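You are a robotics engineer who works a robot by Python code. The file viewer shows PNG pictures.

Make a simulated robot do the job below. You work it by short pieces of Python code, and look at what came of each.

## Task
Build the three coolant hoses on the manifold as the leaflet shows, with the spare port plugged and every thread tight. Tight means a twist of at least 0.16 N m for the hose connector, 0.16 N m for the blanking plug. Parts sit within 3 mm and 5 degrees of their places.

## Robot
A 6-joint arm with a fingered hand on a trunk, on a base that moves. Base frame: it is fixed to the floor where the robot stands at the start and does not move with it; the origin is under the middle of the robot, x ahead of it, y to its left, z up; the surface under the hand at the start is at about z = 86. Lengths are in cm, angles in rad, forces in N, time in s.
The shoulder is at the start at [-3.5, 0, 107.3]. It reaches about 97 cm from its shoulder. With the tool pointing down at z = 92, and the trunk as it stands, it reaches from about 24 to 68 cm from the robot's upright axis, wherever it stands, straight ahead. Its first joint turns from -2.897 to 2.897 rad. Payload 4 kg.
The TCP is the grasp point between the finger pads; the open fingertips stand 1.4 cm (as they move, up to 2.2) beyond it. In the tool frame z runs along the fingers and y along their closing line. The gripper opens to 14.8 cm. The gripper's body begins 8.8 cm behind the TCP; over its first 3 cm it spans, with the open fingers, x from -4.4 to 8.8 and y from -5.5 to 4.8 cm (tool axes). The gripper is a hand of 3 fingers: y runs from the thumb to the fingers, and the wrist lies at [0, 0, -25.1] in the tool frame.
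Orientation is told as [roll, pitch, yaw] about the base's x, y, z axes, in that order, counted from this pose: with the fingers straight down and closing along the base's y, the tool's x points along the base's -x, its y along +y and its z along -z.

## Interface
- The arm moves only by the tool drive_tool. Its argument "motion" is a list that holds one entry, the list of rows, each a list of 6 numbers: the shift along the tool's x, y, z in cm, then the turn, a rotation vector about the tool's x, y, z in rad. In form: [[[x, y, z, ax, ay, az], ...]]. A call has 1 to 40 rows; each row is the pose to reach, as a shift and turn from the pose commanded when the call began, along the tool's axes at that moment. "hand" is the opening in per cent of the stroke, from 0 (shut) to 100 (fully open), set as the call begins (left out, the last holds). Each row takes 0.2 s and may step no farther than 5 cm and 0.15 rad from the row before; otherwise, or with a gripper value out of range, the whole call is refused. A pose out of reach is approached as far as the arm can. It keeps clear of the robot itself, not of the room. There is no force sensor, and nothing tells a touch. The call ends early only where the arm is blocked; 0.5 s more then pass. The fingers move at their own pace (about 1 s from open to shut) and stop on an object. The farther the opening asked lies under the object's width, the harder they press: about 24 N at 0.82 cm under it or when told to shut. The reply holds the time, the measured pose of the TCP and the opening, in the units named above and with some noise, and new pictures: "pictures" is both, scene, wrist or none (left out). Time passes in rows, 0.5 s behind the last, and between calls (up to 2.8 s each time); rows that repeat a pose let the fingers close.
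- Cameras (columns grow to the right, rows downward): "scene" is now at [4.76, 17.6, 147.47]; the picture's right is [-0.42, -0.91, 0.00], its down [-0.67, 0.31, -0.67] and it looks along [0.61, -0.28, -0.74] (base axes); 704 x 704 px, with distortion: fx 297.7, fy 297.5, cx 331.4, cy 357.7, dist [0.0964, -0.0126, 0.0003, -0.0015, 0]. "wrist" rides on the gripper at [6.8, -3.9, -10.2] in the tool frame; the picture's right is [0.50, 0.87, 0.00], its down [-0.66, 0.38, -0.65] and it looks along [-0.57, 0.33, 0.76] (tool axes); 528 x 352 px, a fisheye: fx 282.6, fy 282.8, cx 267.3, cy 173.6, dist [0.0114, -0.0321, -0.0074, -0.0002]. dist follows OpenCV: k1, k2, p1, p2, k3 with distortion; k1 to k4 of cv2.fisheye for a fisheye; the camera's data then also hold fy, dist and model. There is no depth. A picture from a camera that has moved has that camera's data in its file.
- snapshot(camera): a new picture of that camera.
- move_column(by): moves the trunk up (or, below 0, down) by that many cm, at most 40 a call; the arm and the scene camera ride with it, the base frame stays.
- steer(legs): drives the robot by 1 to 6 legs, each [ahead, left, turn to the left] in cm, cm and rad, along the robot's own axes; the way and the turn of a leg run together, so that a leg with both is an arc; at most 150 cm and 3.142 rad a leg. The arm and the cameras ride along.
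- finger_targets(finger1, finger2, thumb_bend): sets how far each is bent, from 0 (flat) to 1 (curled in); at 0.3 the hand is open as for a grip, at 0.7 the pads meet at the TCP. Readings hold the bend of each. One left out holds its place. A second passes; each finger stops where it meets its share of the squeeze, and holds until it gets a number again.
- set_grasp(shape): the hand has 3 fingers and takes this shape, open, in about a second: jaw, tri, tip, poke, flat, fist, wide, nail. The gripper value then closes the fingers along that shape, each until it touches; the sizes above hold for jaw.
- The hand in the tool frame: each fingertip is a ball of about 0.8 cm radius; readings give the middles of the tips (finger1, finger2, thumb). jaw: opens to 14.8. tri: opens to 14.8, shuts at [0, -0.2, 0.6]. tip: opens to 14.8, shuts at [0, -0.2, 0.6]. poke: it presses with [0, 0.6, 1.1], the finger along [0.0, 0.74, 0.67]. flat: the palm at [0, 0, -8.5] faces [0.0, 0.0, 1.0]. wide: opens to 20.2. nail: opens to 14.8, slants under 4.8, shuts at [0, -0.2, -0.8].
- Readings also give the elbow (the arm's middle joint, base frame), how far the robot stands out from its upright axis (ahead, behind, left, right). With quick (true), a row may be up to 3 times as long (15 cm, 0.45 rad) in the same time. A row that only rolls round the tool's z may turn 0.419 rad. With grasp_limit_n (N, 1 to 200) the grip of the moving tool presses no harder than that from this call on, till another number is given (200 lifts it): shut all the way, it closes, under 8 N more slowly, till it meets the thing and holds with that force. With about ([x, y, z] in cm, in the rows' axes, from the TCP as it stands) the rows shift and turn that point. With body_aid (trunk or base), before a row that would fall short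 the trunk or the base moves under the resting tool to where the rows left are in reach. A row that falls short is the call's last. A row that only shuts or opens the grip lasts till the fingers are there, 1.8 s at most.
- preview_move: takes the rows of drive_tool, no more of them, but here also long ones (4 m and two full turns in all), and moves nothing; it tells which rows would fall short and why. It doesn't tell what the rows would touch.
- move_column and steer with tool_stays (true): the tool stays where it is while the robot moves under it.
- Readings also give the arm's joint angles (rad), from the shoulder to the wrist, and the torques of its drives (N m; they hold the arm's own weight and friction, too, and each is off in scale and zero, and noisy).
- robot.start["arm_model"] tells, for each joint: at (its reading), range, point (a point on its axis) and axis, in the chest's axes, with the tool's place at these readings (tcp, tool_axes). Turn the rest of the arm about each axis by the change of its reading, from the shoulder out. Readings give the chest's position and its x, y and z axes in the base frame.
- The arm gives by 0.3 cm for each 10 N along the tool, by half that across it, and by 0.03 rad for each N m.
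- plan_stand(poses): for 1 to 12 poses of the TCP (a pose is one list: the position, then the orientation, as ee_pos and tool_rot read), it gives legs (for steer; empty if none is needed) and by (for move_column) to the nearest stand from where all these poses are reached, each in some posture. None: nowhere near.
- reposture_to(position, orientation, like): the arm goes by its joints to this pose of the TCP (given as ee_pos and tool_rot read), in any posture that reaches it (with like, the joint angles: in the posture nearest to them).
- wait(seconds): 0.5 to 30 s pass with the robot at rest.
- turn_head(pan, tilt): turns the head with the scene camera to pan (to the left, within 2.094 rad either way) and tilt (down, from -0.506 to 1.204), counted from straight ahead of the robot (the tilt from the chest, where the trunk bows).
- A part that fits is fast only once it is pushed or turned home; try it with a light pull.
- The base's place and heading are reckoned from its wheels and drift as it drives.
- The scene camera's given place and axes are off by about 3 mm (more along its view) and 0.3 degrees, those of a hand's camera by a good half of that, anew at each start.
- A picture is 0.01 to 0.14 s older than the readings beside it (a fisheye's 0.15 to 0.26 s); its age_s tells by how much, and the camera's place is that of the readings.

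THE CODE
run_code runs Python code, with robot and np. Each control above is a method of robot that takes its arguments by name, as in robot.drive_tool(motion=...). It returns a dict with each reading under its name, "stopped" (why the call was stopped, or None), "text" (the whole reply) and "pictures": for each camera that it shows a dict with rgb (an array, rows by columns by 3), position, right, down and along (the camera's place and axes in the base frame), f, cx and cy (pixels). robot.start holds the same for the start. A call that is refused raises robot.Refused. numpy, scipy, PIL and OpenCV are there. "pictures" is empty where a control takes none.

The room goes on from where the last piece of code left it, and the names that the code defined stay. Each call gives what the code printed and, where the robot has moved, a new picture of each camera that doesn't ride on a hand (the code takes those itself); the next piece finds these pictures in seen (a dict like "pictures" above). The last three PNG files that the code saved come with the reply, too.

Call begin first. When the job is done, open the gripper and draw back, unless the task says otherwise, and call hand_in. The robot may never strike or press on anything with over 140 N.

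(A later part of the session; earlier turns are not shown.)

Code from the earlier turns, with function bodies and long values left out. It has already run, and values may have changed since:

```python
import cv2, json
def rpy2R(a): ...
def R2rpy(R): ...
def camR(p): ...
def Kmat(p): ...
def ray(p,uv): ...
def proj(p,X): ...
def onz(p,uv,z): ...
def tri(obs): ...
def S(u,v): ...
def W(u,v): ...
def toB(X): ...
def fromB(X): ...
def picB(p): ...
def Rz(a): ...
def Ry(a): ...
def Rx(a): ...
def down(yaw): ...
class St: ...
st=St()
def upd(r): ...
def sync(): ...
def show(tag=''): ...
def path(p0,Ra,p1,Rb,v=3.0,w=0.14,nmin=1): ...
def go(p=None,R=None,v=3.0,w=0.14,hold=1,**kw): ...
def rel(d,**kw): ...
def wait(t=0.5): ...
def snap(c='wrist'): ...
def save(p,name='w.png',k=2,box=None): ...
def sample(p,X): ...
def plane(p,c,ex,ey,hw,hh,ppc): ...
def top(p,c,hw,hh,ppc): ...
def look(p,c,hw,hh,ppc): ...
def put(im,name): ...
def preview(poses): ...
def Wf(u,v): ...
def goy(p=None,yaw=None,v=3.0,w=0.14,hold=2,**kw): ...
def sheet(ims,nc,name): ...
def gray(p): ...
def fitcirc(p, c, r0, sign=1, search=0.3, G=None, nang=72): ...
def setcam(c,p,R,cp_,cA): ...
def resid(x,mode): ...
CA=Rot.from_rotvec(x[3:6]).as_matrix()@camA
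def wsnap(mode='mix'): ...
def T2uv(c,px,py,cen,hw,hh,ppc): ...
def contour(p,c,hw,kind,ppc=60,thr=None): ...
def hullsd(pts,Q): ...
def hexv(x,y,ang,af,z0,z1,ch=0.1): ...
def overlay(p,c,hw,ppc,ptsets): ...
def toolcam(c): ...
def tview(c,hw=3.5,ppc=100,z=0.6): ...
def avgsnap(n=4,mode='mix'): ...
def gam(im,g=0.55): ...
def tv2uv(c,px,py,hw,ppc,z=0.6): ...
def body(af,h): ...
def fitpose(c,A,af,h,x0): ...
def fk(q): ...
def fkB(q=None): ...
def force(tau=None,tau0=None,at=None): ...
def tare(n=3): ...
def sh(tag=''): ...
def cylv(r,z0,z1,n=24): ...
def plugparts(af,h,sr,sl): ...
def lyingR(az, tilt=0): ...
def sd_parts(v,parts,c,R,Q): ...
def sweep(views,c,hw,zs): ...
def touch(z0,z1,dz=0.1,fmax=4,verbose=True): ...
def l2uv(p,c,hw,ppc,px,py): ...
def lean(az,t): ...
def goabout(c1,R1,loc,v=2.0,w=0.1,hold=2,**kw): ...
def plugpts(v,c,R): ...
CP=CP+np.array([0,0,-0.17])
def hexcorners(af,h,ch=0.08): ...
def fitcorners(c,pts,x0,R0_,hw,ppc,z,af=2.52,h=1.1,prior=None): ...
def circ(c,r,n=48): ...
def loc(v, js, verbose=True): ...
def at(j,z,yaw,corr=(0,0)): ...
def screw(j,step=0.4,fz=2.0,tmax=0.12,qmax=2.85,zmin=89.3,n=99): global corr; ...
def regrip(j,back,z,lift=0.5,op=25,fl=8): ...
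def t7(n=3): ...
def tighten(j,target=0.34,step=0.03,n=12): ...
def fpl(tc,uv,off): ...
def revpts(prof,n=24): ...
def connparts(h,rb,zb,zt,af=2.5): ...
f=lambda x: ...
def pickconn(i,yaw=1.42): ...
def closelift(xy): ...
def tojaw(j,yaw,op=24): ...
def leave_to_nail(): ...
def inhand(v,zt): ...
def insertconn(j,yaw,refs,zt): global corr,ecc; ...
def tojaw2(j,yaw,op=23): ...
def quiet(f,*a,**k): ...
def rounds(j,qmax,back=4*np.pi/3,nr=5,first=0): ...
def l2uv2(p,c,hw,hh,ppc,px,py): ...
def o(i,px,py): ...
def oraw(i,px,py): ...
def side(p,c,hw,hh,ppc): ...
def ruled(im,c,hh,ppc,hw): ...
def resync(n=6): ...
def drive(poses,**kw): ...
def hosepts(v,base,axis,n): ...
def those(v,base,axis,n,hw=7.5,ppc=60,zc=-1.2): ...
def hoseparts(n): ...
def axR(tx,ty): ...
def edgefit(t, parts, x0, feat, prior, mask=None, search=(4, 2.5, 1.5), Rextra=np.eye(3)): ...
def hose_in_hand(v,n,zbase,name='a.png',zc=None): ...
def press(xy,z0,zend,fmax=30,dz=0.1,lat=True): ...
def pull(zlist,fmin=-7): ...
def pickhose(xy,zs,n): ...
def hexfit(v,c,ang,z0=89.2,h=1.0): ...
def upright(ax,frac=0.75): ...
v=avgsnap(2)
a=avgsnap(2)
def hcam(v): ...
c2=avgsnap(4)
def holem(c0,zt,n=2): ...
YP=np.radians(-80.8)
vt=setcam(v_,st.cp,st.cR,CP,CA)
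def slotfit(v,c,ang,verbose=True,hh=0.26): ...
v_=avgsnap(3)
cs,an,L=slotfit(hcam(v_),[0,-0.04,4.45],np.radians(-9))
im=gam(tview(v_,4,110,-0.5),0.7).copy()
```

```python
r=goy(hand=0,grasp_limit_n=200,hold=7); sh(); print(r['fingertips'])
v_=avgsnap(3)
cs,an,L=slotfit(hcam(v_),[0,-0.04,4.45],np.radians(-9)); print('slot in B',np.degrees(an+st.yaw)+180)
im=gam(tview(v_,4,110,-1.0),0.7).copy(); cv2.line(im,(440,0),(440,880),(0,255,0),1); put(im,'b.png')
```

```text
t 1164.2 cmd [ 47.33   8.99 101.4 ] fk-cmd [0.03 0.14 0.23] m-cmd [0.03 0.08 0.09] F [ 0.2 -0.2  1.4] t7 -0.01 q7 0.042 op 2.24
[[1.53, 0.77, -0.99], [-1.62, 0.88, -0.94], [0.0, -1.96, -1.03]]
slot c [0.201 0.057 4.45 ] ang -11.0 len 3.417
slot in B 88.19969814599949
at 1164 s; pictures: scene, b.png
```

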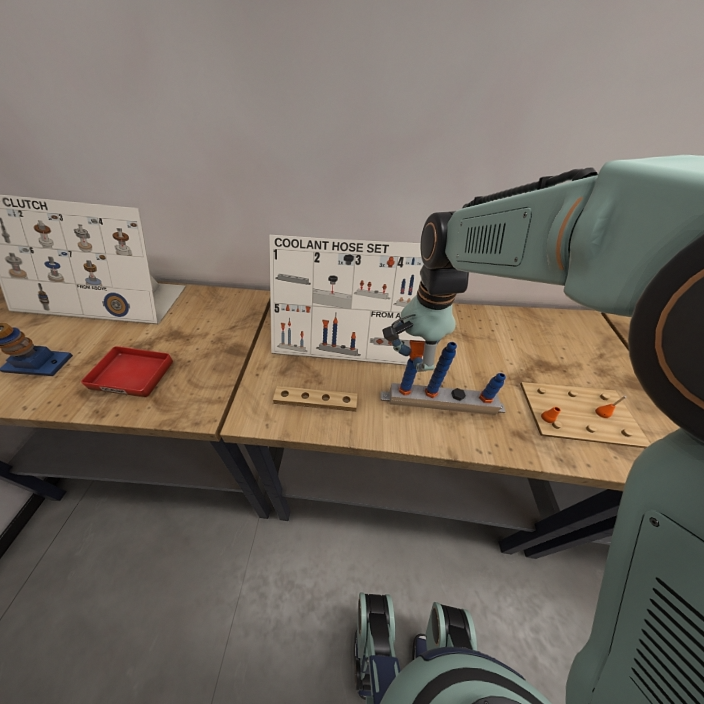

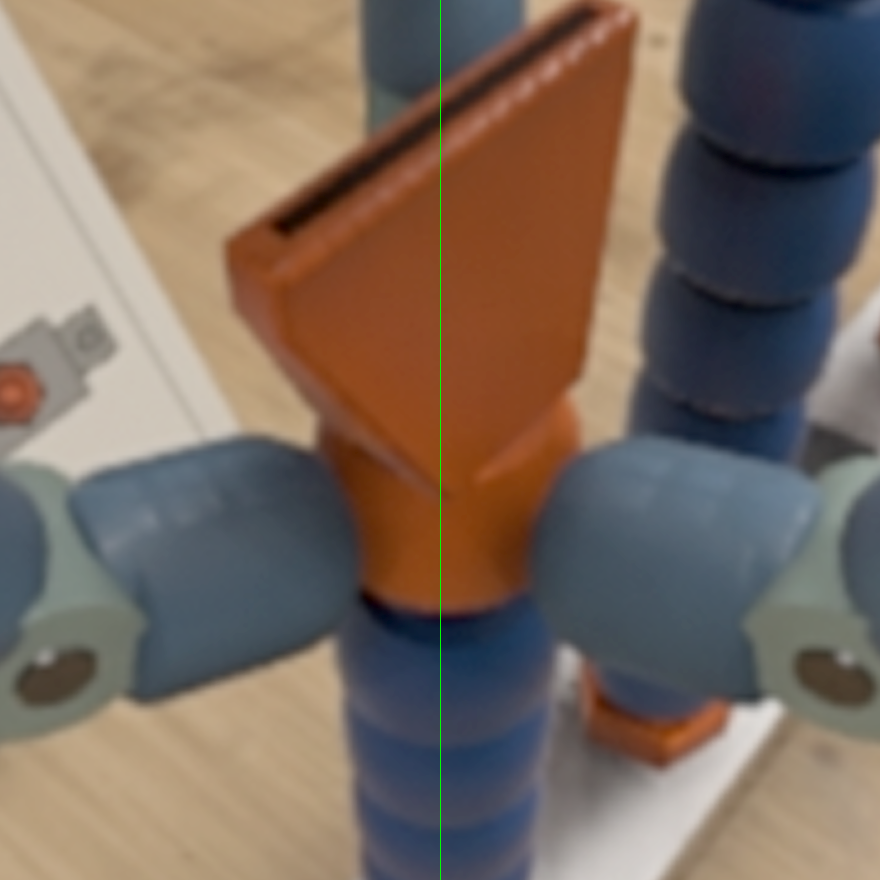

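```python
YP=np.radians(-79.4)
goy([47.33,9.0,101.45],YP,hold=3); v_=avgsnap(2)
cs,an,L=slotfit(hcam(v_),[0.15,0.04,4.45],np.radians(-10)); print('slot in B',np.degrees(an+st.yaw)+180)
ims=[]
z=101.45
for k in range(5):
    T=press(st.cp[:2],z,z-0.29,fmax=28,dz=0.1); z=st.cp[2]
    wait(0.5); v_=avgsnap(1); cs,an,L=slotfit(hcam(v_),cs,an); print('slot in B',np.degrees(an+st.yaw)+180)
    ims.append(gam(tview(v_,4,55,-1.0),0.7))
    if T[-1][2]>28 or abs(np.degrees(an+st.yaw)+180-89.7)>3.5 or np.hypot(*cs[:2])>0.9: break
sheet(ims,3,'b.png')
```

```text
slot c [0.22  0.054 4.45 ] ang -12.43 len 3.383
slot in B 88.16631928703343
z 101.35 fkz 101.58 mz 101.49 dxy [-0.06  0.12] F [2.1 0.5 2.2] op 2.23 tipz [-0.99, -0.94, -1.03]
z 101.25 fkz 101.60 mz 101.46 dxy [-0.    0.13] F [1.  0.1 4.2] op 2.23 tipz [-0.99, -0.94, -1.03]
z 101.15 fkz 101.60 mz 101.47 dxy [0.05 0.1 ] F [0.6 1.6 6.3] op 2.23 tipz [-0.99, -0.94, -1.03]
slot c [0.243 0.12  4.45 ] ang -12.02 len 3.4
slot in B 88.57541331431497
z 101.05 fkz 101.50 mz 101.46 dxy [0.03 0.13] F [0.5 0.4 6.8] op 2.23 tipz [-0.99, -0.94, -1.03]
z 100.95 fkz 101.45 mz 101.43 dxy [0.02 0.08] F [0.3 1.8 8.5] op 2.24 tipz [-0.99, -0.94, -1.03]
z 100.85 fkz 101.45 mz 101.34 dxy [0.05 0.13] F [ 0.3  0.7 10.2] op 2.23 tipz [-0.99, -0.94, -1.03]
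slot c [0.24  0.143 4.45 ] ang -11.56 len 3.417
slot in B 89.04248614822612
z 100.75 fkz 101.39 mz 101.31 dxy [0.01 0.12] F [ 0.2  0.2 11.2] op 2.27 tipz [-0.99, -0.94, -1.03]
z 100.65 fkz 101.29 mz 101.25 dxy [0.05 0.13] F [ 0.3  0.  12.3] op 2.27 tipz [-0.99, -0.96, -1.03]
z 100.55 fkz 101.29 mz 101.23 dxy [0.05 0.13] F [ 0.4  0.  13.7] op 2.27 tipz [-0.99, -0.96, -1.03]
slot c [0.182 0.112 4.45 ] ang -10.26 len 3.45
slot in B 90.33979385738097
z 100.45 fkz 101.24 mz 101.18 dxy [0.02 0.13] F [ 0.2 -0.1 14.8] op 2.28 tipz [-0.99, -0.96, -1.03]
z 100.35 fkz 100.98 mz 100.94 dxy [0.01 0.14] F [ 0.5 -0.6 11.2] op 2.28 tipz [-0.99, -0.96, -1.03]
z 100.25 fkz 100.97 mz 100.93 dxy [0.06 0.1 ] F [ 0.3 -0.2 11.7] op 2.28 tipz [-0.99, -0.96, -1.03]
slot c [0.191 0.113 4.45 ] ang -9.88 len 3.467
slot in B 90.71980243755203
z 100.15 fkz 100.81 mz 100.69 dxy [0.02 0.1 ] F [ 0.5 -0.1 12.7] op 2.29 tipz [-0.93, -0.99, -1.03]
z 100.05 fkz 100.81 mz 100.68 dxy [0.02 0.1 ] F [ 0.7  0.1 14.3] op 2.29 tipz [-0.93, -0.99, -1.03]
z 99.95 fkz 100.75 mz 100.66 dxy [-0.03  0.09] F [ 0.8 -0.1 16.2] op 2.29 tipz [-0.93, -0.99, -1.03]
slot c [0.206 0.152 4.45 ] ang -9.84 len 3.45
slot in B 90.75526838072048
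at 1176 s; pictures: scene, b.png
```

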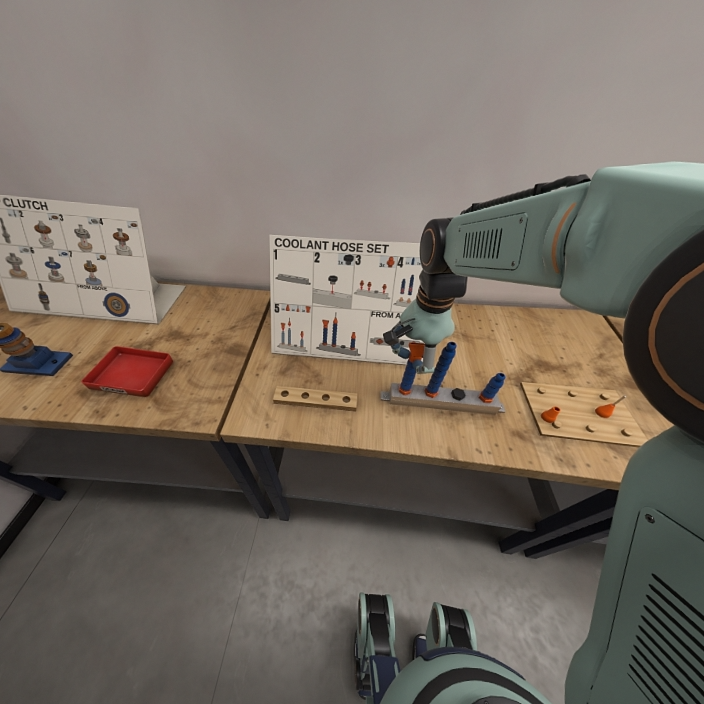

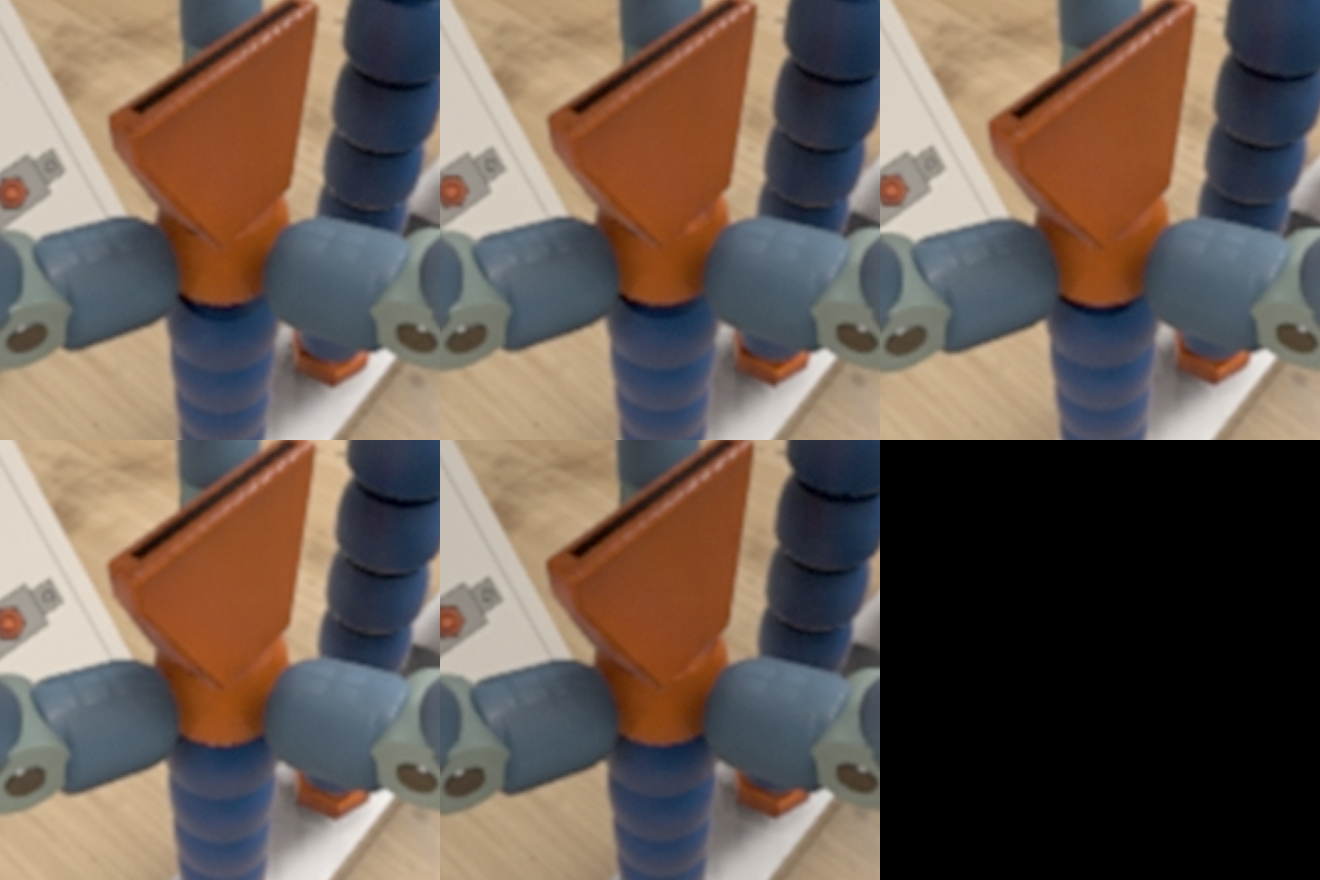

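```python
T=press(st.cp[:2],st.cp[2],99.0,fmax=26,dz=0.12)
wait(0.5); v_=avgsnap(1); cs,an,L=slotfit(hcam(v_),cs,an); print('slot in B',np.degrees(an+st.yaw)+180)
ims=[gam(tview(v_,4,55,-1.0),0.7)]
goy([*st.cp[:2],100.6],v=0.2,hold=2); sh()
pull(np.arange(100.7,101.8,0.1),fmin=-7)
wait(0.5); v_=avgsnap(1); cs,an,L=slotfit(hcam(v_),cs,an); print('slot in B',np.degrees(an+st.yaw)+180)
ims.append(gam(tview(v_,4,55,-1.0),0.7)); sheet(ims,2,'b.png')
```

```text
z 99.83 fkz 100.82 mz 100.67 dxy [0.05 0.1 ] F [ 3.  -1.3 18.1] op 2.31 tipz [-1.0, -1.06, -1.07]
z 99.71 fkz 100.74 mz 100.64 dxy [0.01 0.11] F [ 1.6 -0.3 20.8] op 2.33 tipz [-1.03, -0.94, -1.07]
z 99.59 fkz 100.75 mz 100.62 dxy [0.05 0.12] F [-0.5 -0.3 22.9] op 2.39 tipz [-1.04, -0.94, -0.94]
z 99.47 fkz 100.69 mz 100.55 dxy [0.07 0.13] F [ 0.2 -0.2 25.4] op 2.45 tipz [-1.06, -0.94, -0.94]
z 99.35 fkz 100.32 mz 100.32 dxy [0.04 0.13] F [ 0.  -2.1 21.5] op 2.52 tipz [-1.16, -1.19, -1.23]
z 99.23 fkz 100.27 mz 100.28 dxy [0.04 0.16] F [ 0.5 -0.7 23.2] op 2.58 tipz [-1.16, -1.19, -1.23]
z 99.11 fkz 100.27 mz 100.20 dxy [0.1  0.12] F [-0.4 -0.4 23.9] op 2.57 tipz [-1.16, -1.19, -1.23]
z 98.99 fkz 100.21 mz 100.16 dxy [0.07 0.11] F [ 0.1 -0.4 25. ] op 2.58 tipz [-1.3, -1.19, -1.23]
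slot c [-0.519  0.359  4.45 ] ang -11.07 len 1.717
slot in B 89.53440986811214
 t 1182.7 cmd [ 47.38   9.01 100.6 ] fk-cmd [-0.05  0.11 -0.03] m-cmd [-0.01  0.09 -0.07] F [-0.7 -0.3 -1.8] t7 0.03 q7 0.017 op 2.29
z 100.70 fkz 100.65 mz 100.55 dxy [-0.08  0.1 ] F [-0.9 -0.5 -5.2] op 2.25
z 100.80 fkz 100.65 mz 100.56 dxy [-0.03  0.11] F [-1.  -0.2 -6.6] op 2.25
z 100.90 fkz 100.65 mz 100.68 dxy [-0.08  0.1 ] F [-1.3 -0.2 -8.5] op 2.22
slot c [0.437 0.167 4.45 ] ang -13.21 len 3.45
slot in B 87.38656147873951
at 1185 s; pictures: scene, b.png
```

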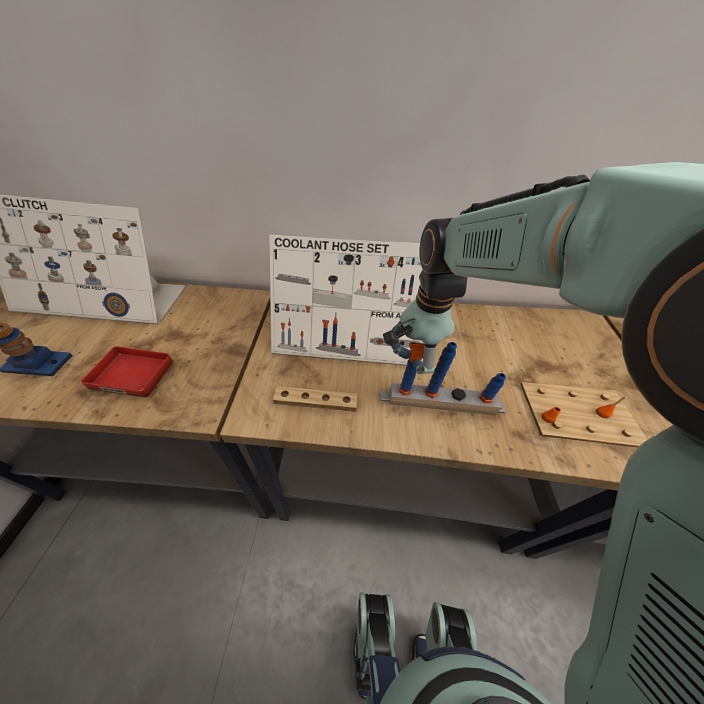

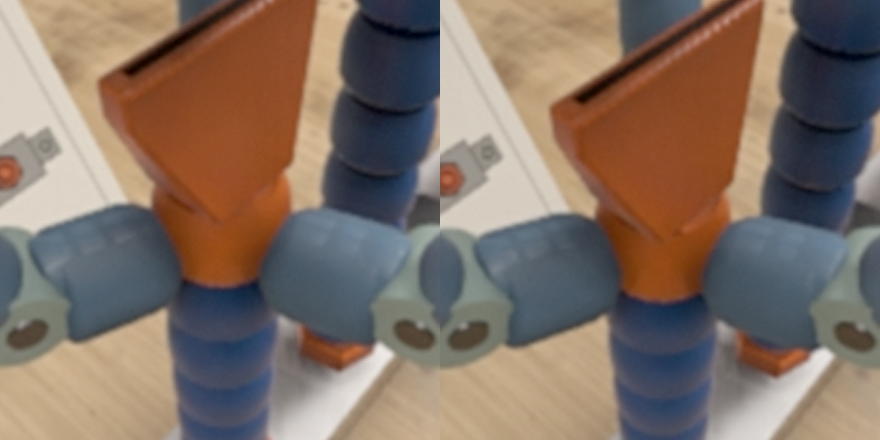

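```python
goy([*st.cp[:2],100.5],v=0.2,hold=3); sh()
r=goy(hand=22,hold=4); sh()
r=goy(hand=42,hold=5); sh(); print(r['fingertips'])
V=[]
v_=avgsnap(3); V.append(v_); vt=setcam(v_,st.cp,st.cR,CP,CA); slotfit(vt,[47.3,9.0,105.45],np.radians(89))
put(gam(tview(v_,5,80,-1.5),0.7),'a.png')
goy([*st.cp[:2],104],v=0.7,hold=4); v_=avgsnap(3); V.append(v_); vt=setcam(v_,st.cp,st.cR,CP,CA); slotfit(vt,[47.3,9.0,105.45],np.radians(89)); sh()
goy([*st.cp[:2],109],v=1,hold=4); v_=avgsnap(3); V.append(v_); vt=setcam(v_,st.cp,st.cR,CP,CA); slotfit(vt,[47.3,9.0,105.45],np.radians(89)); sh()
put(cv2.resize(gam(v_['rgb'],0.7),None,fx=2,fy=2,interpolation=cv2.INTER_CUBIC),'b.png')
```

```text
t 1185.8 cmd [ 47.38   9.01 100.5 ] fk-cmd [-0.08  0.1   0.11] m-cmd [-0.08  0.1   0.13] F [ 0.4 -0.1  1.5] t7 -0.01 q7 0.017 op 2.26
 t 1187.6 cmd [ 47.38   9.01 100.5 ] fk-cmd [-0.09  0.1   0.11] m-cmd [-0.04  0.13  0.03] F [-0.  -0.1 -0.1] t7 -0.04 q7 0.017 op 3.22
 t 1189.8 cmd [ 47.38   9.01 100.5 ] fk-cmd [-0.09  0.1   0.11] m-cmd [-0.05  0.14  0.02] F [-0.  -0.  -0.1] t7 -0.03 q7 0.017 op 6.14
[[3.4, 1.94, -0.01], [-3.35, 1.84, 0.05], [0.05, -3.9, 0.01]]
slot c [ 47.285   9.042 105.45 ] ang 87.39 len 3.217
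slot c [ 47.186   8.969 105.45 ] ang 87.72 len 3.217
 t 1191.7 cmd [ 47.38   9.01 104.  ] fk-cmd [-0.01  0.13  0.19] m-cmd [-0.03  0.11  0.19] F [-0.2 -0.1  0.2] t7 0.01 q7 0.017 op 6.14
slot c [ 47.278   9.009 105.45 ] ang 88.01 len 3.233
 t 1193.6 cmd [ 47.38   9.01 109.  ] fk-cmd [-0.05  0.08  0.05] m-cmd [-0.01  0.07 -0.01] F [-0.2 -0.   0.8] t7 -0.02 q7 0.014 op 6.14
at 1194 s; pictures: scene, a.png, b.png
```

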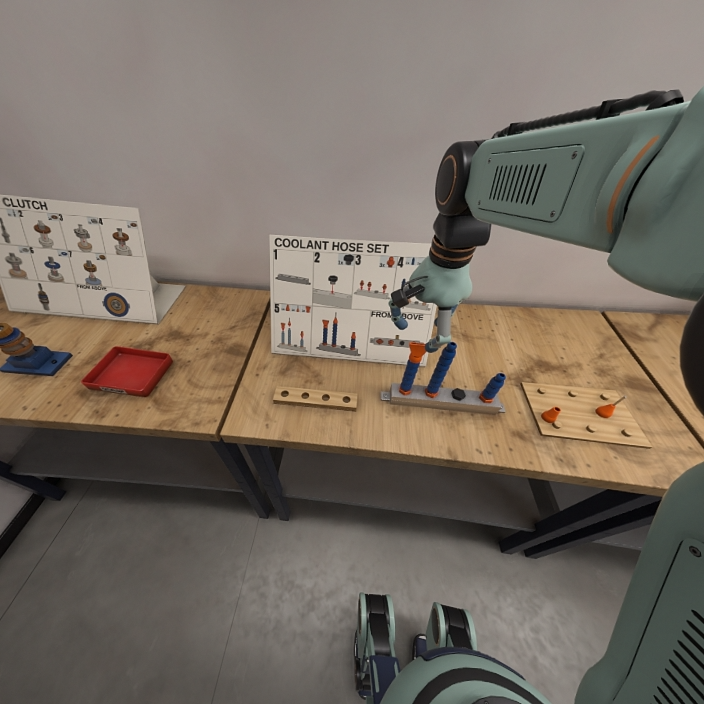

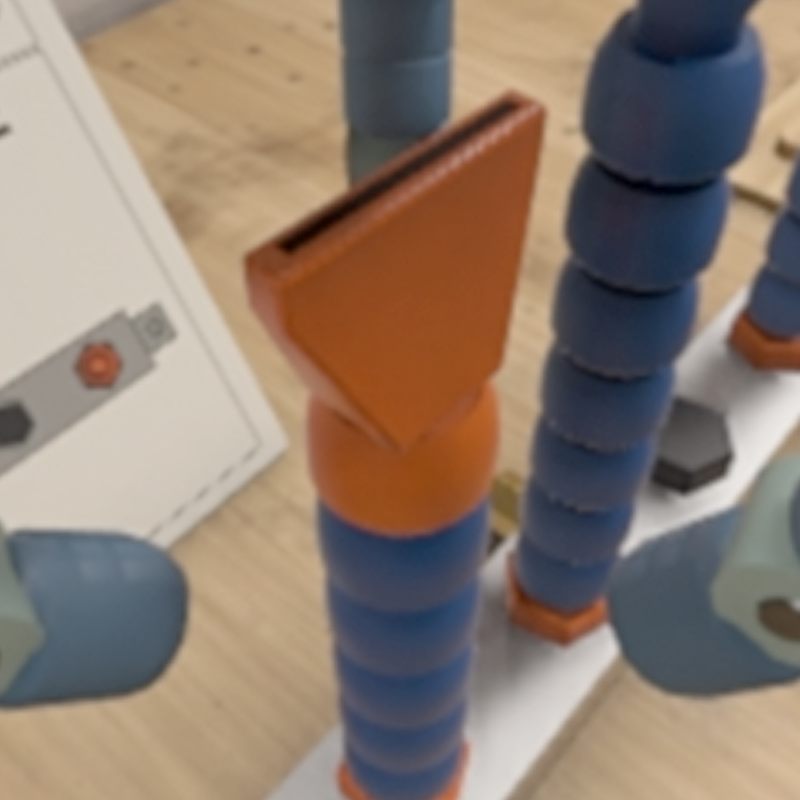

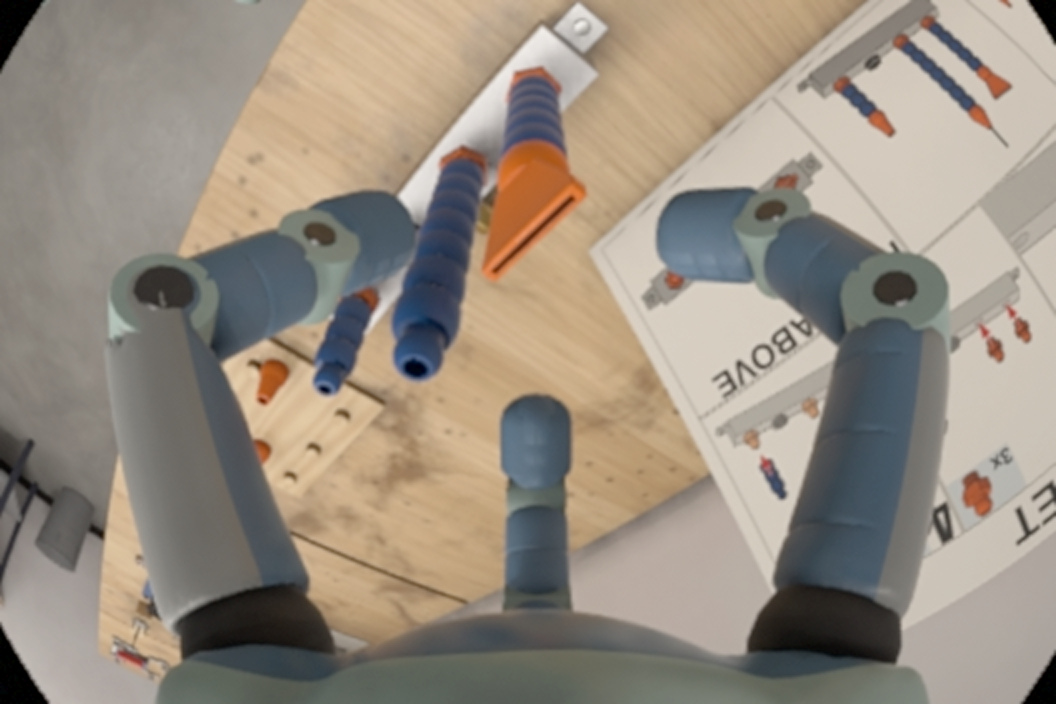

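```python
goy([*st.cp[:2],111],v=2,hold=0)
goy([47.95,-20,111],np.radians(-20),hold=0,hand=27)
goy([47.95,-34.25,104],0.0,hold=1)
goy([47.95,-34.25,96],0.0,v=2,hold=4); sh()
V=[]; v_=avgsnap(3); V.append(v_)
put(cv2.resize(gam(v_['rgb'],0.7),None,fx=2,fy=2,interpolation=cv2.INTER_CUBIC),'a.png')
NSOCK=[revpts([(1.17,0),(1.2,0.1),(1.21,0.5),(1.19,0.85),(1.12,1.2),(0.97,1.6)],32)]
def orange(v): 
    im=v['rgb'].astype(float); return 255*(im[...,0]-im[...,2]*1.0)/(im[...,0]+im[...,2]+20)
def nozfit(v,c,zb=86.55,name=None,mask=None):
    vt=setcam(v,st.cp,st.cR,CP,CA)
    u0=proj(vt,[c[0],c[1],zb+1.0])[0][1]
    x,Q,e=edgefit(vt,NSOCK,[c[0],c[1],zb,0,0],orange(v),lambda x:[(x[2]-zb)/0.001,x[3]/0.001,x[4]/0.001],mask=(lambda q:q[1]<u0+3) if mask is None else mask)
    print('socket',x[:3].round(3),'rel',(x[:3]-st.cp).round(3),round(e,2),len(Q))
    if name:
        vt=dict(vt); vt['rgb']=gam(v['rgb'],0.7); put(overlay(vt,[c[0],c[1],zb+2.5],4.5,80,[(proj(vt,circ(x[:3],1.17)),(255,0,0)),(Q,(255,255,0)),(proj(vt,[[x[0],x[1],zb+h] for h in (3,4,5,6,6.8)]),(0,255,0))]),name)
    return x[:3]
nozfit(v_,[47.95,-34.25],name='b.png')
```

```text
t 1200.1 cmd [ 47.95 -34.25  96.  ] fk-cmd [-0.14  0.08  0.15] m-cmd [0.05 0.09 0.14] F [ 1.   0.5 -6.8] t7 0.0 q7 -2.229 op 3.88
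socket [ 48.1   -34.248  86.55 ] rel [ 0.15   0.002 -9.45 ] 0.24 34
at 1200 s; pictures: scene, a.png, b.png
```

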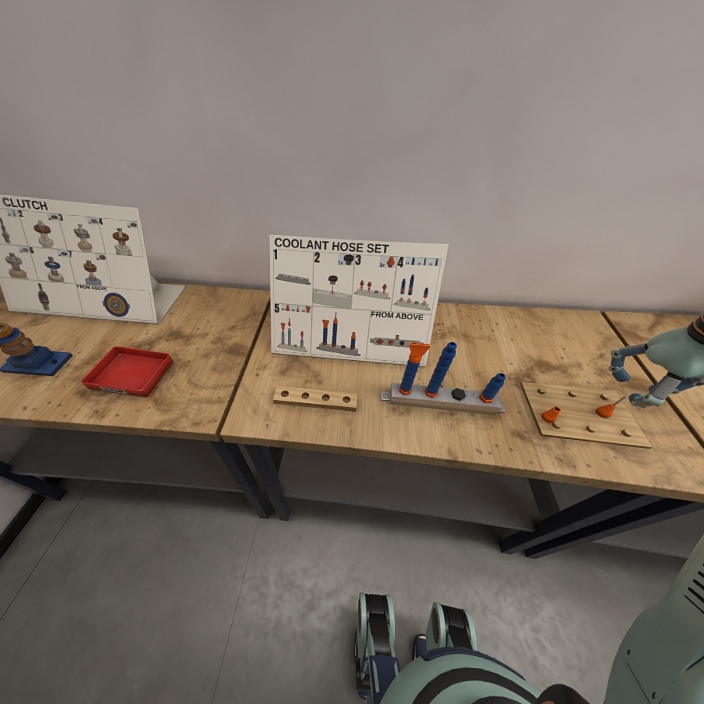

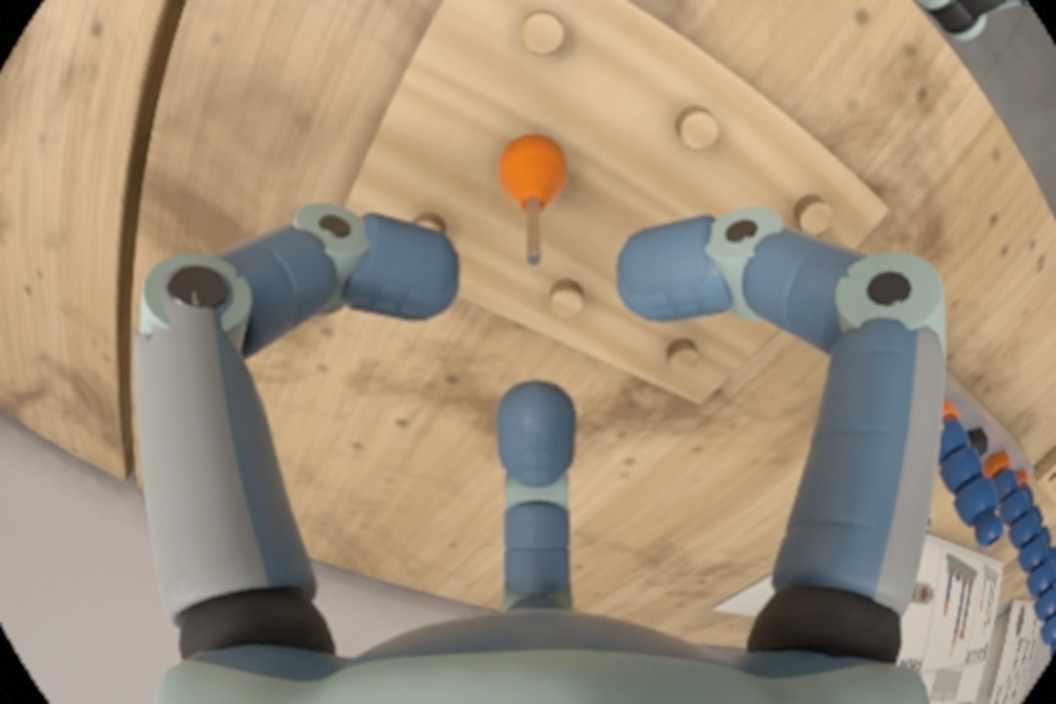

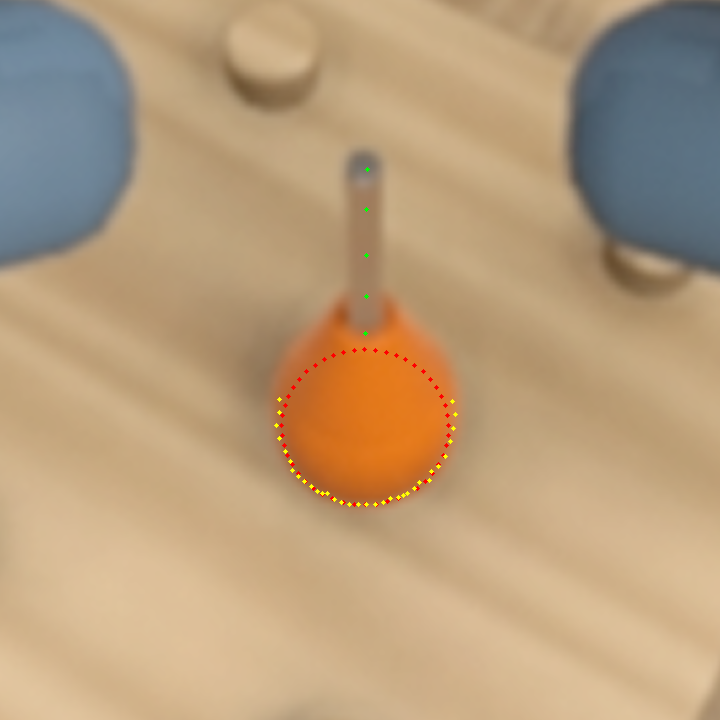

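```python
goy([48.03,-34.26,89.5],0.0,v=1.0,hold=4); sh()
v_=avgsnap(3); nozfit(v_,[48.03,-34.26],name='b.png')
```

```text
t 1202.4 cmd [ 48.03 -34.26  89.5 ] fk-cmd [0.02 0.12 0.17] m-cmd [0.01 0.2  0.02] F [ 1.1  0.4 -7.1] t7 0.02 q7 -2.231 op 3.88
socket [ 48.023 -34.263  86.55 ] rel [-0.007 -0.003 -2.95 ] 0.37 46
at 1202 s; pictures: scene, b.png
```

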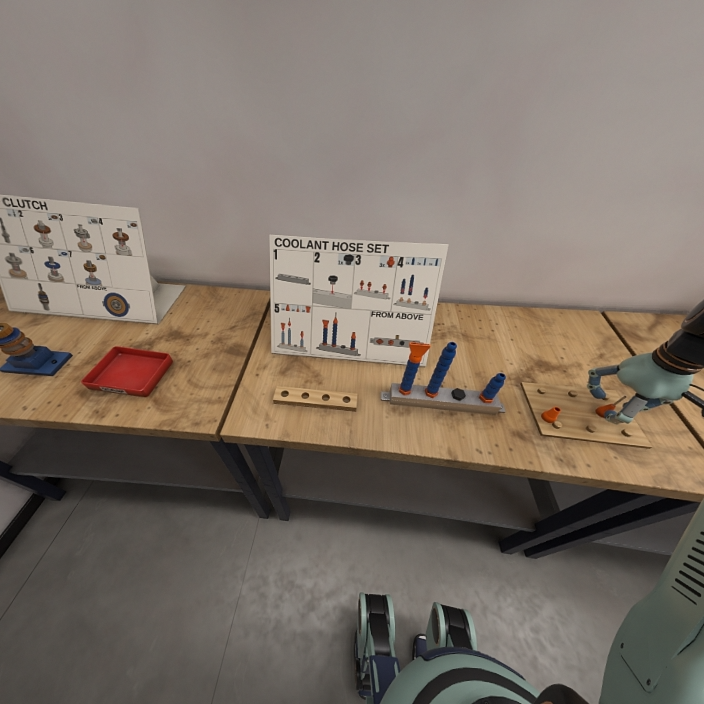

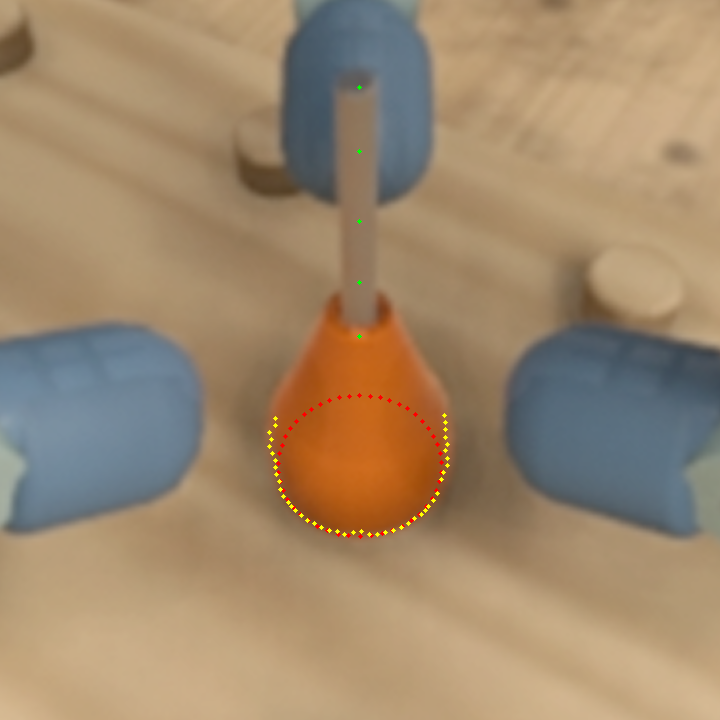

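```python
goy([48.03,-34.26,87.6],0.0,v=0.6,hold=2,hand=24)
T=touch(87.1,86.5,dz=0.08,fmax=2.0)
zc=T[-1][0]+T[-1][1]*0.05; print(zc)
goy([48.03,-34.26,zc+0.15],0.0,hold=4); sh()
m0=avgsnap(2); nozfit(m0,[48.03,-34.26],name='b.png')
```

```text
87.02 [-0.1  0.2  0.6] 87.19 87.14
   86.94 [-0.1  0.1  0.5] 87.07 86.89
   86.86 [-0.3  0.1 -0.1] 87.07 86.9
   86.78 [-0.1  0.   0.6] 86.81 86.83
   86.7 [-0.1 -0.1  1.9] 86.82 86.79
   86.62 [-0.  -0.6  1.4] 86.82 86.79
   86.54 [ 0.1 -0.5  4. ] 86.83 86.71
86.74027717438487
 t 1210.2 cmd [ 48.03 -34.26  86.89] fk-cmd [-0.1   0.1   0.12] m-cmd [-0.05  0.15  0.03] F [ 0.  -0.  -0.1] t7 0.01 q7 -2.234 op 3.51
socket [ 48.09  -34.224  86.55 ] rel [ 0.06   0.036 -0.34 ] 0.31 48
at 1210 s; pictures: scene, b.png
```

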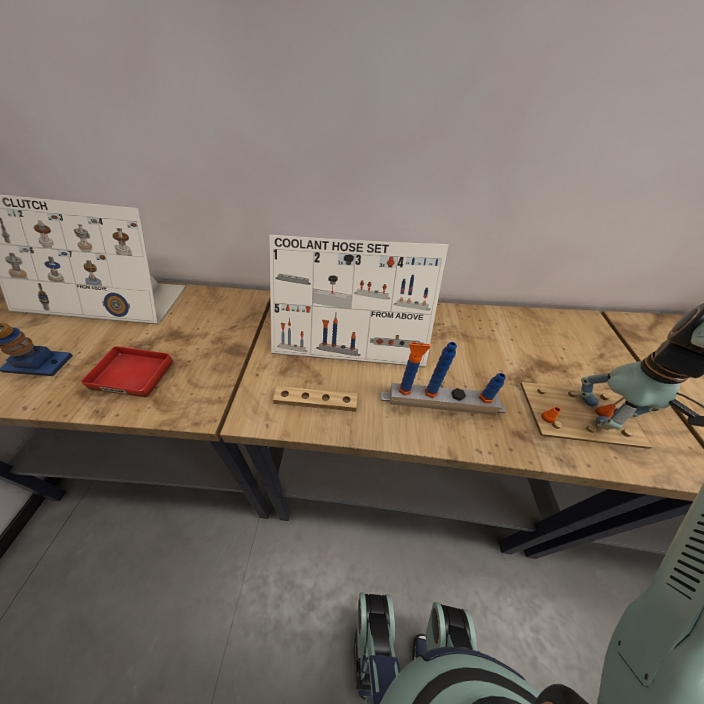

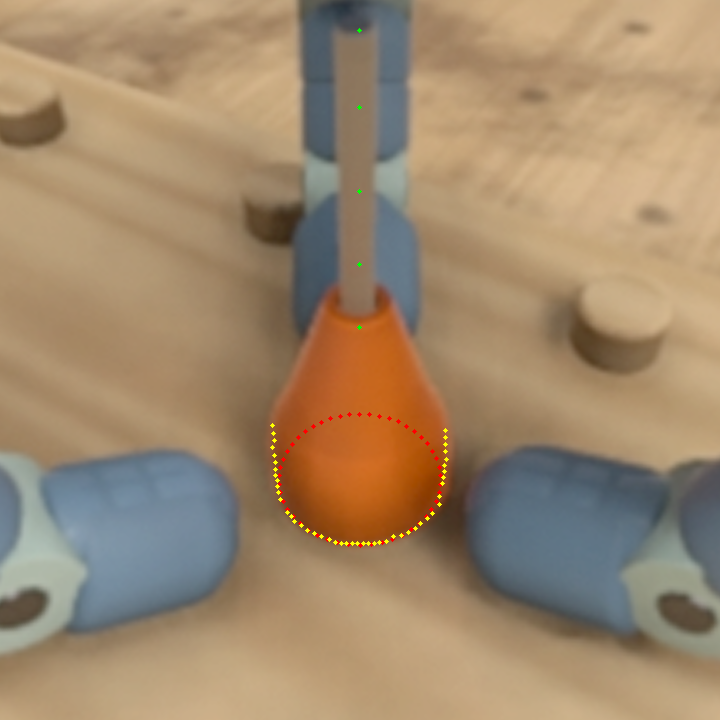

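```python
goy([48.06,-34.27,86.87],0.0,hold=1)
r=goy(hand=0,grasp_limit_n=6,hold=12); sh(); print(r['fingertips'])
m1=avgsnap(2)
goy([48.06,-34.27,87.6],v=0.2,hold=4); sh(); m2=avgsnap(2)
wait(2); m3=avgsnap(2)
def tl(v,hw=4.5,ppc=50,z=-2.5):
    im=gam(tview(v,hw,ppc,z),0.7).copy(); cv2.line(im,(int(hw*ppc),0),(int(hw*ppc),im.shape[0]),(0,255,0),1); return im
sheet([tl(k)[:,75:-75] for k in (m0,m1,m2,m3)],4,'a.png')
```

```text
t 1214.1 cmd [ 48.06 -34.27  86.87] fk-cmd [-0.13  0.11  0.14] m-cmd [-0.08  0.16  0.05] F [-0.1  0.  -0.3] t7 -0.03 q7 -2.234 op 2.32
[[1.62, 0.89, -0.83], [-1.58, 0.91, -0.98], [0.05, -2.0, -0.9]]
 t 1215.9 cmd [ 48.06 -34.27  87.6 ] fk-cmd [-0.14  0.03 -0.03] m-cmd [-0.06  0.1  -0.13] F [-0.2  0.3  0.1] t7 0.01 q7 -2.234 op 2.32
at 1218 s; pictures: scene, a.png
```

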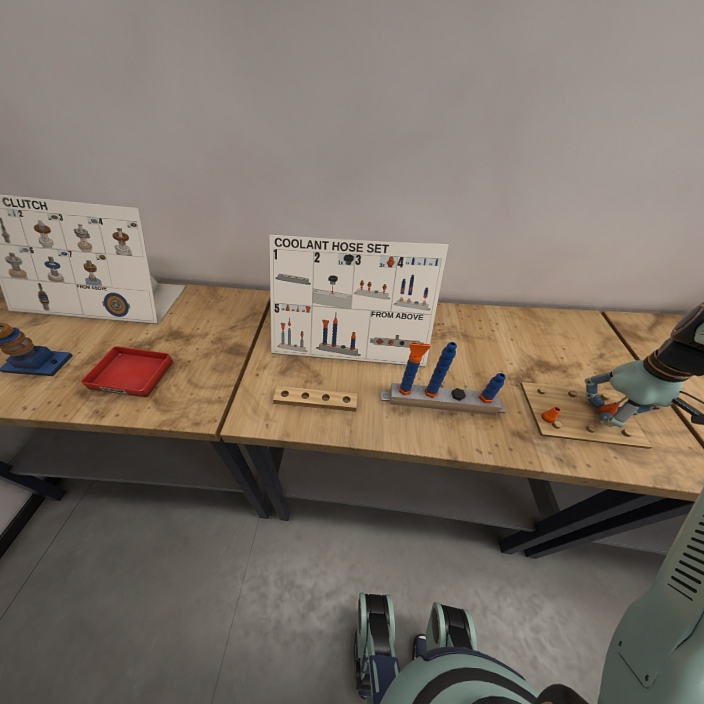

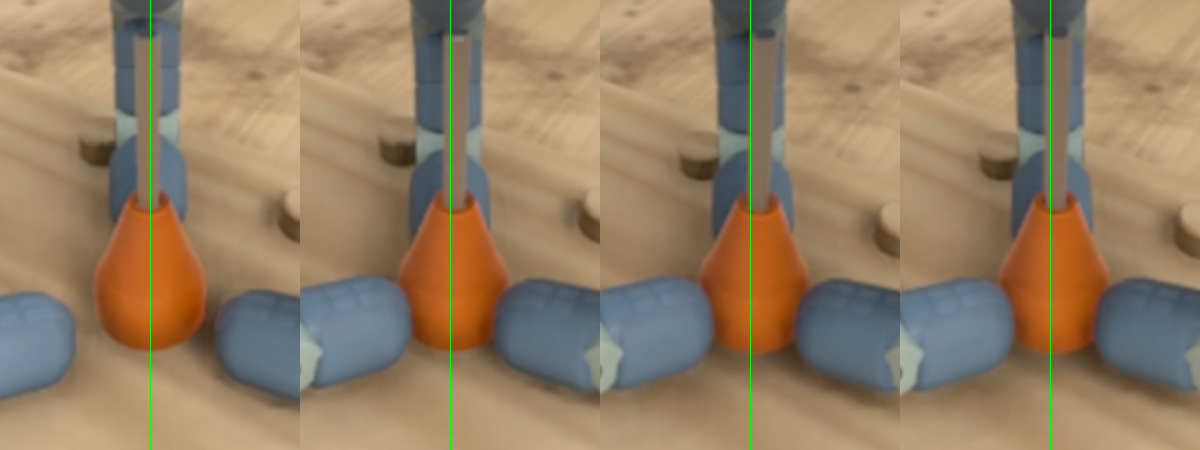

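```python
goy([48.06,-34.27,93],v=1.0,hold=0)
goy([48.06,-34.27,111.5],v=2.0,hold=1)
goy([47.3,2.95,111.5],0.0,v=2.0,hold=3)
obs=[]; ims=[]
for z in (110.5,109.3):
    goy([47.3,2.95,z],0.0,v=1.0,hold=4); v_,cc,cb=holem([47.3,2.95],106.0); vt=setcam(v_,st.cp,st.cR,CP,CA); obs.append((vt,proj(vt,cb)[0])); sh(); ims.append(tl(v_,7,60,-0.5)[:,170:-170])
print(tri(obs)); sheet(ims,2,'a.png')
```

```text
hole [ 47.224   3.019 106.   ] 0.427 0.02 cmdR [ 47.228   3.014 106.   ] rel [-0.072  0.064 -4.5  ]
 t 1227.6 cmd [ 47.3    2.95 110.5 ] fk-cmd [0.01 0.09 0.03] m-cmd [0.03 0.13 0.03] F [-1.1 -0.8  5.9] t7 -0.01 q7 -1.504 op 2.25
hole [ 47.37    3.094 106.   ] 0.483 0.045 cmdR [ 47.371   3.093 106.   ] rel [ 0.071  0.143 -3.3  ]
 t 1228.9 cmd [ 47.3    2.95 109.3 ] fk-cmd [-0.05  0.1   0.05] m-cmd [ 0.03  0.17 -0.1 ] F [-0.8 -0.9  6.3] t7 -0.01 q7 -1.504 op 2.28
(array([ 45.948,   2.256, 108.81 ]), [array([-0.,  0.]), array([ 0., -0.])])
at 1229 s; pictures: scene, a.png
```

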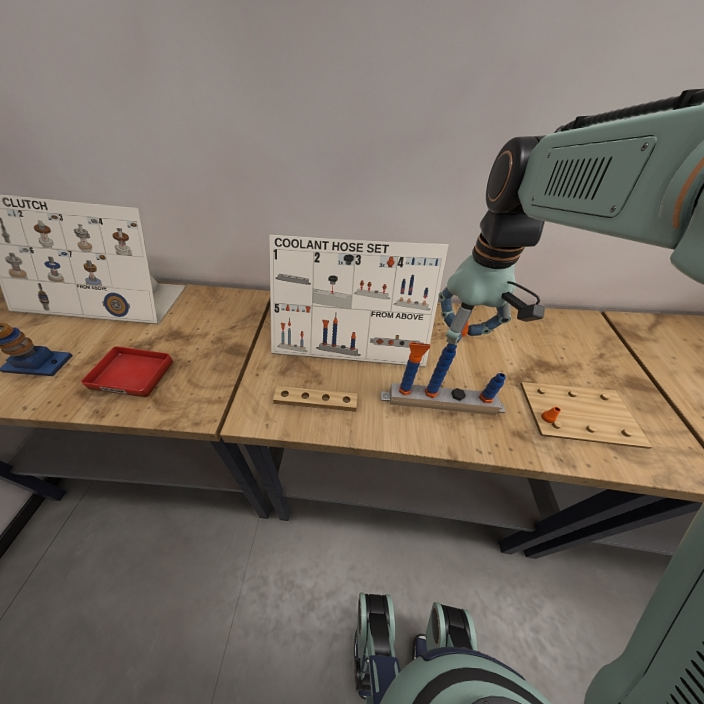

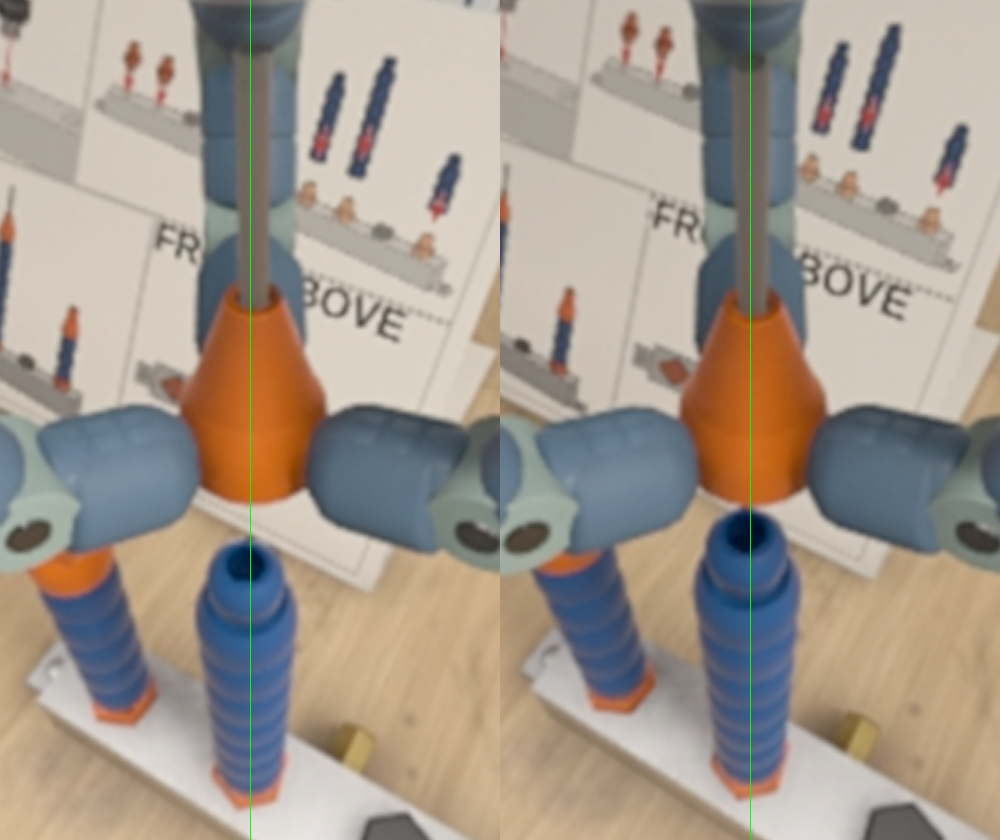

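```python
def holem(c0,zt,n=3,search=0.15):
    v_=avgsnap(n); vt=setcam(v_,st.cp,st.cR,CP,CA); G=v_['rgb'][...,2].astype(float)
    c_,r_,e=fitcirc(vt,[c0[0],c0[1],zt],0.42,search=search,G=G)
    c_,r_,e=fitcirc(vt,c_,0.42,search=0.12,G=G)
    print('hole',c_.round(3),round(r_,3),round(e,3),'rel',(c_-st.cp).round(3)); return v_,vt,c_
goy([47.23,3.07,109.6],0.0,v=1.0,hold=4); v_,vt,c_=holem([47.25,3.03],106.0); sh(); ims=[tl(v_,6,70,-0.5)[:,170:-170]]
put(top(vt,[47.25,3.03,106],1.5,1.5,200),'b.png')
goy([47.23,3.07,107.2],0.0,v=0.6,hold=4); v_=avgsnap(2); sh(); ims.append(tl(v_,6,70,-0.5)[:,170:-170]); sheet(ims,2,'a.png')
```

```text
hole [ 47.312   3.008 106.   ] 0.505 0.029 rel [ 0.082 -0.062 -3.6  ]
 t 1230.0 cmd [ 47.23   3.07 109.6 ] fk-cmd [0.01 0.08 0.  ] m-cmd [-0.04  0.01 -0.03] F [-1.1 -0.9  7.3] t7 -0.01 q7 -1.501 op 2.3
 t 1231.7 cmd [ 47.23   3.07 107.2 ] fk-cmd [-0.11  0.1  -0.  ] m-cmd [-0.15  0.17  0.01] F [-1.1 -0.6  7. ] t7 0.01 q7 -1.501 op 2.3
at 1232 s; pictures: scene, b.png, a.png
```

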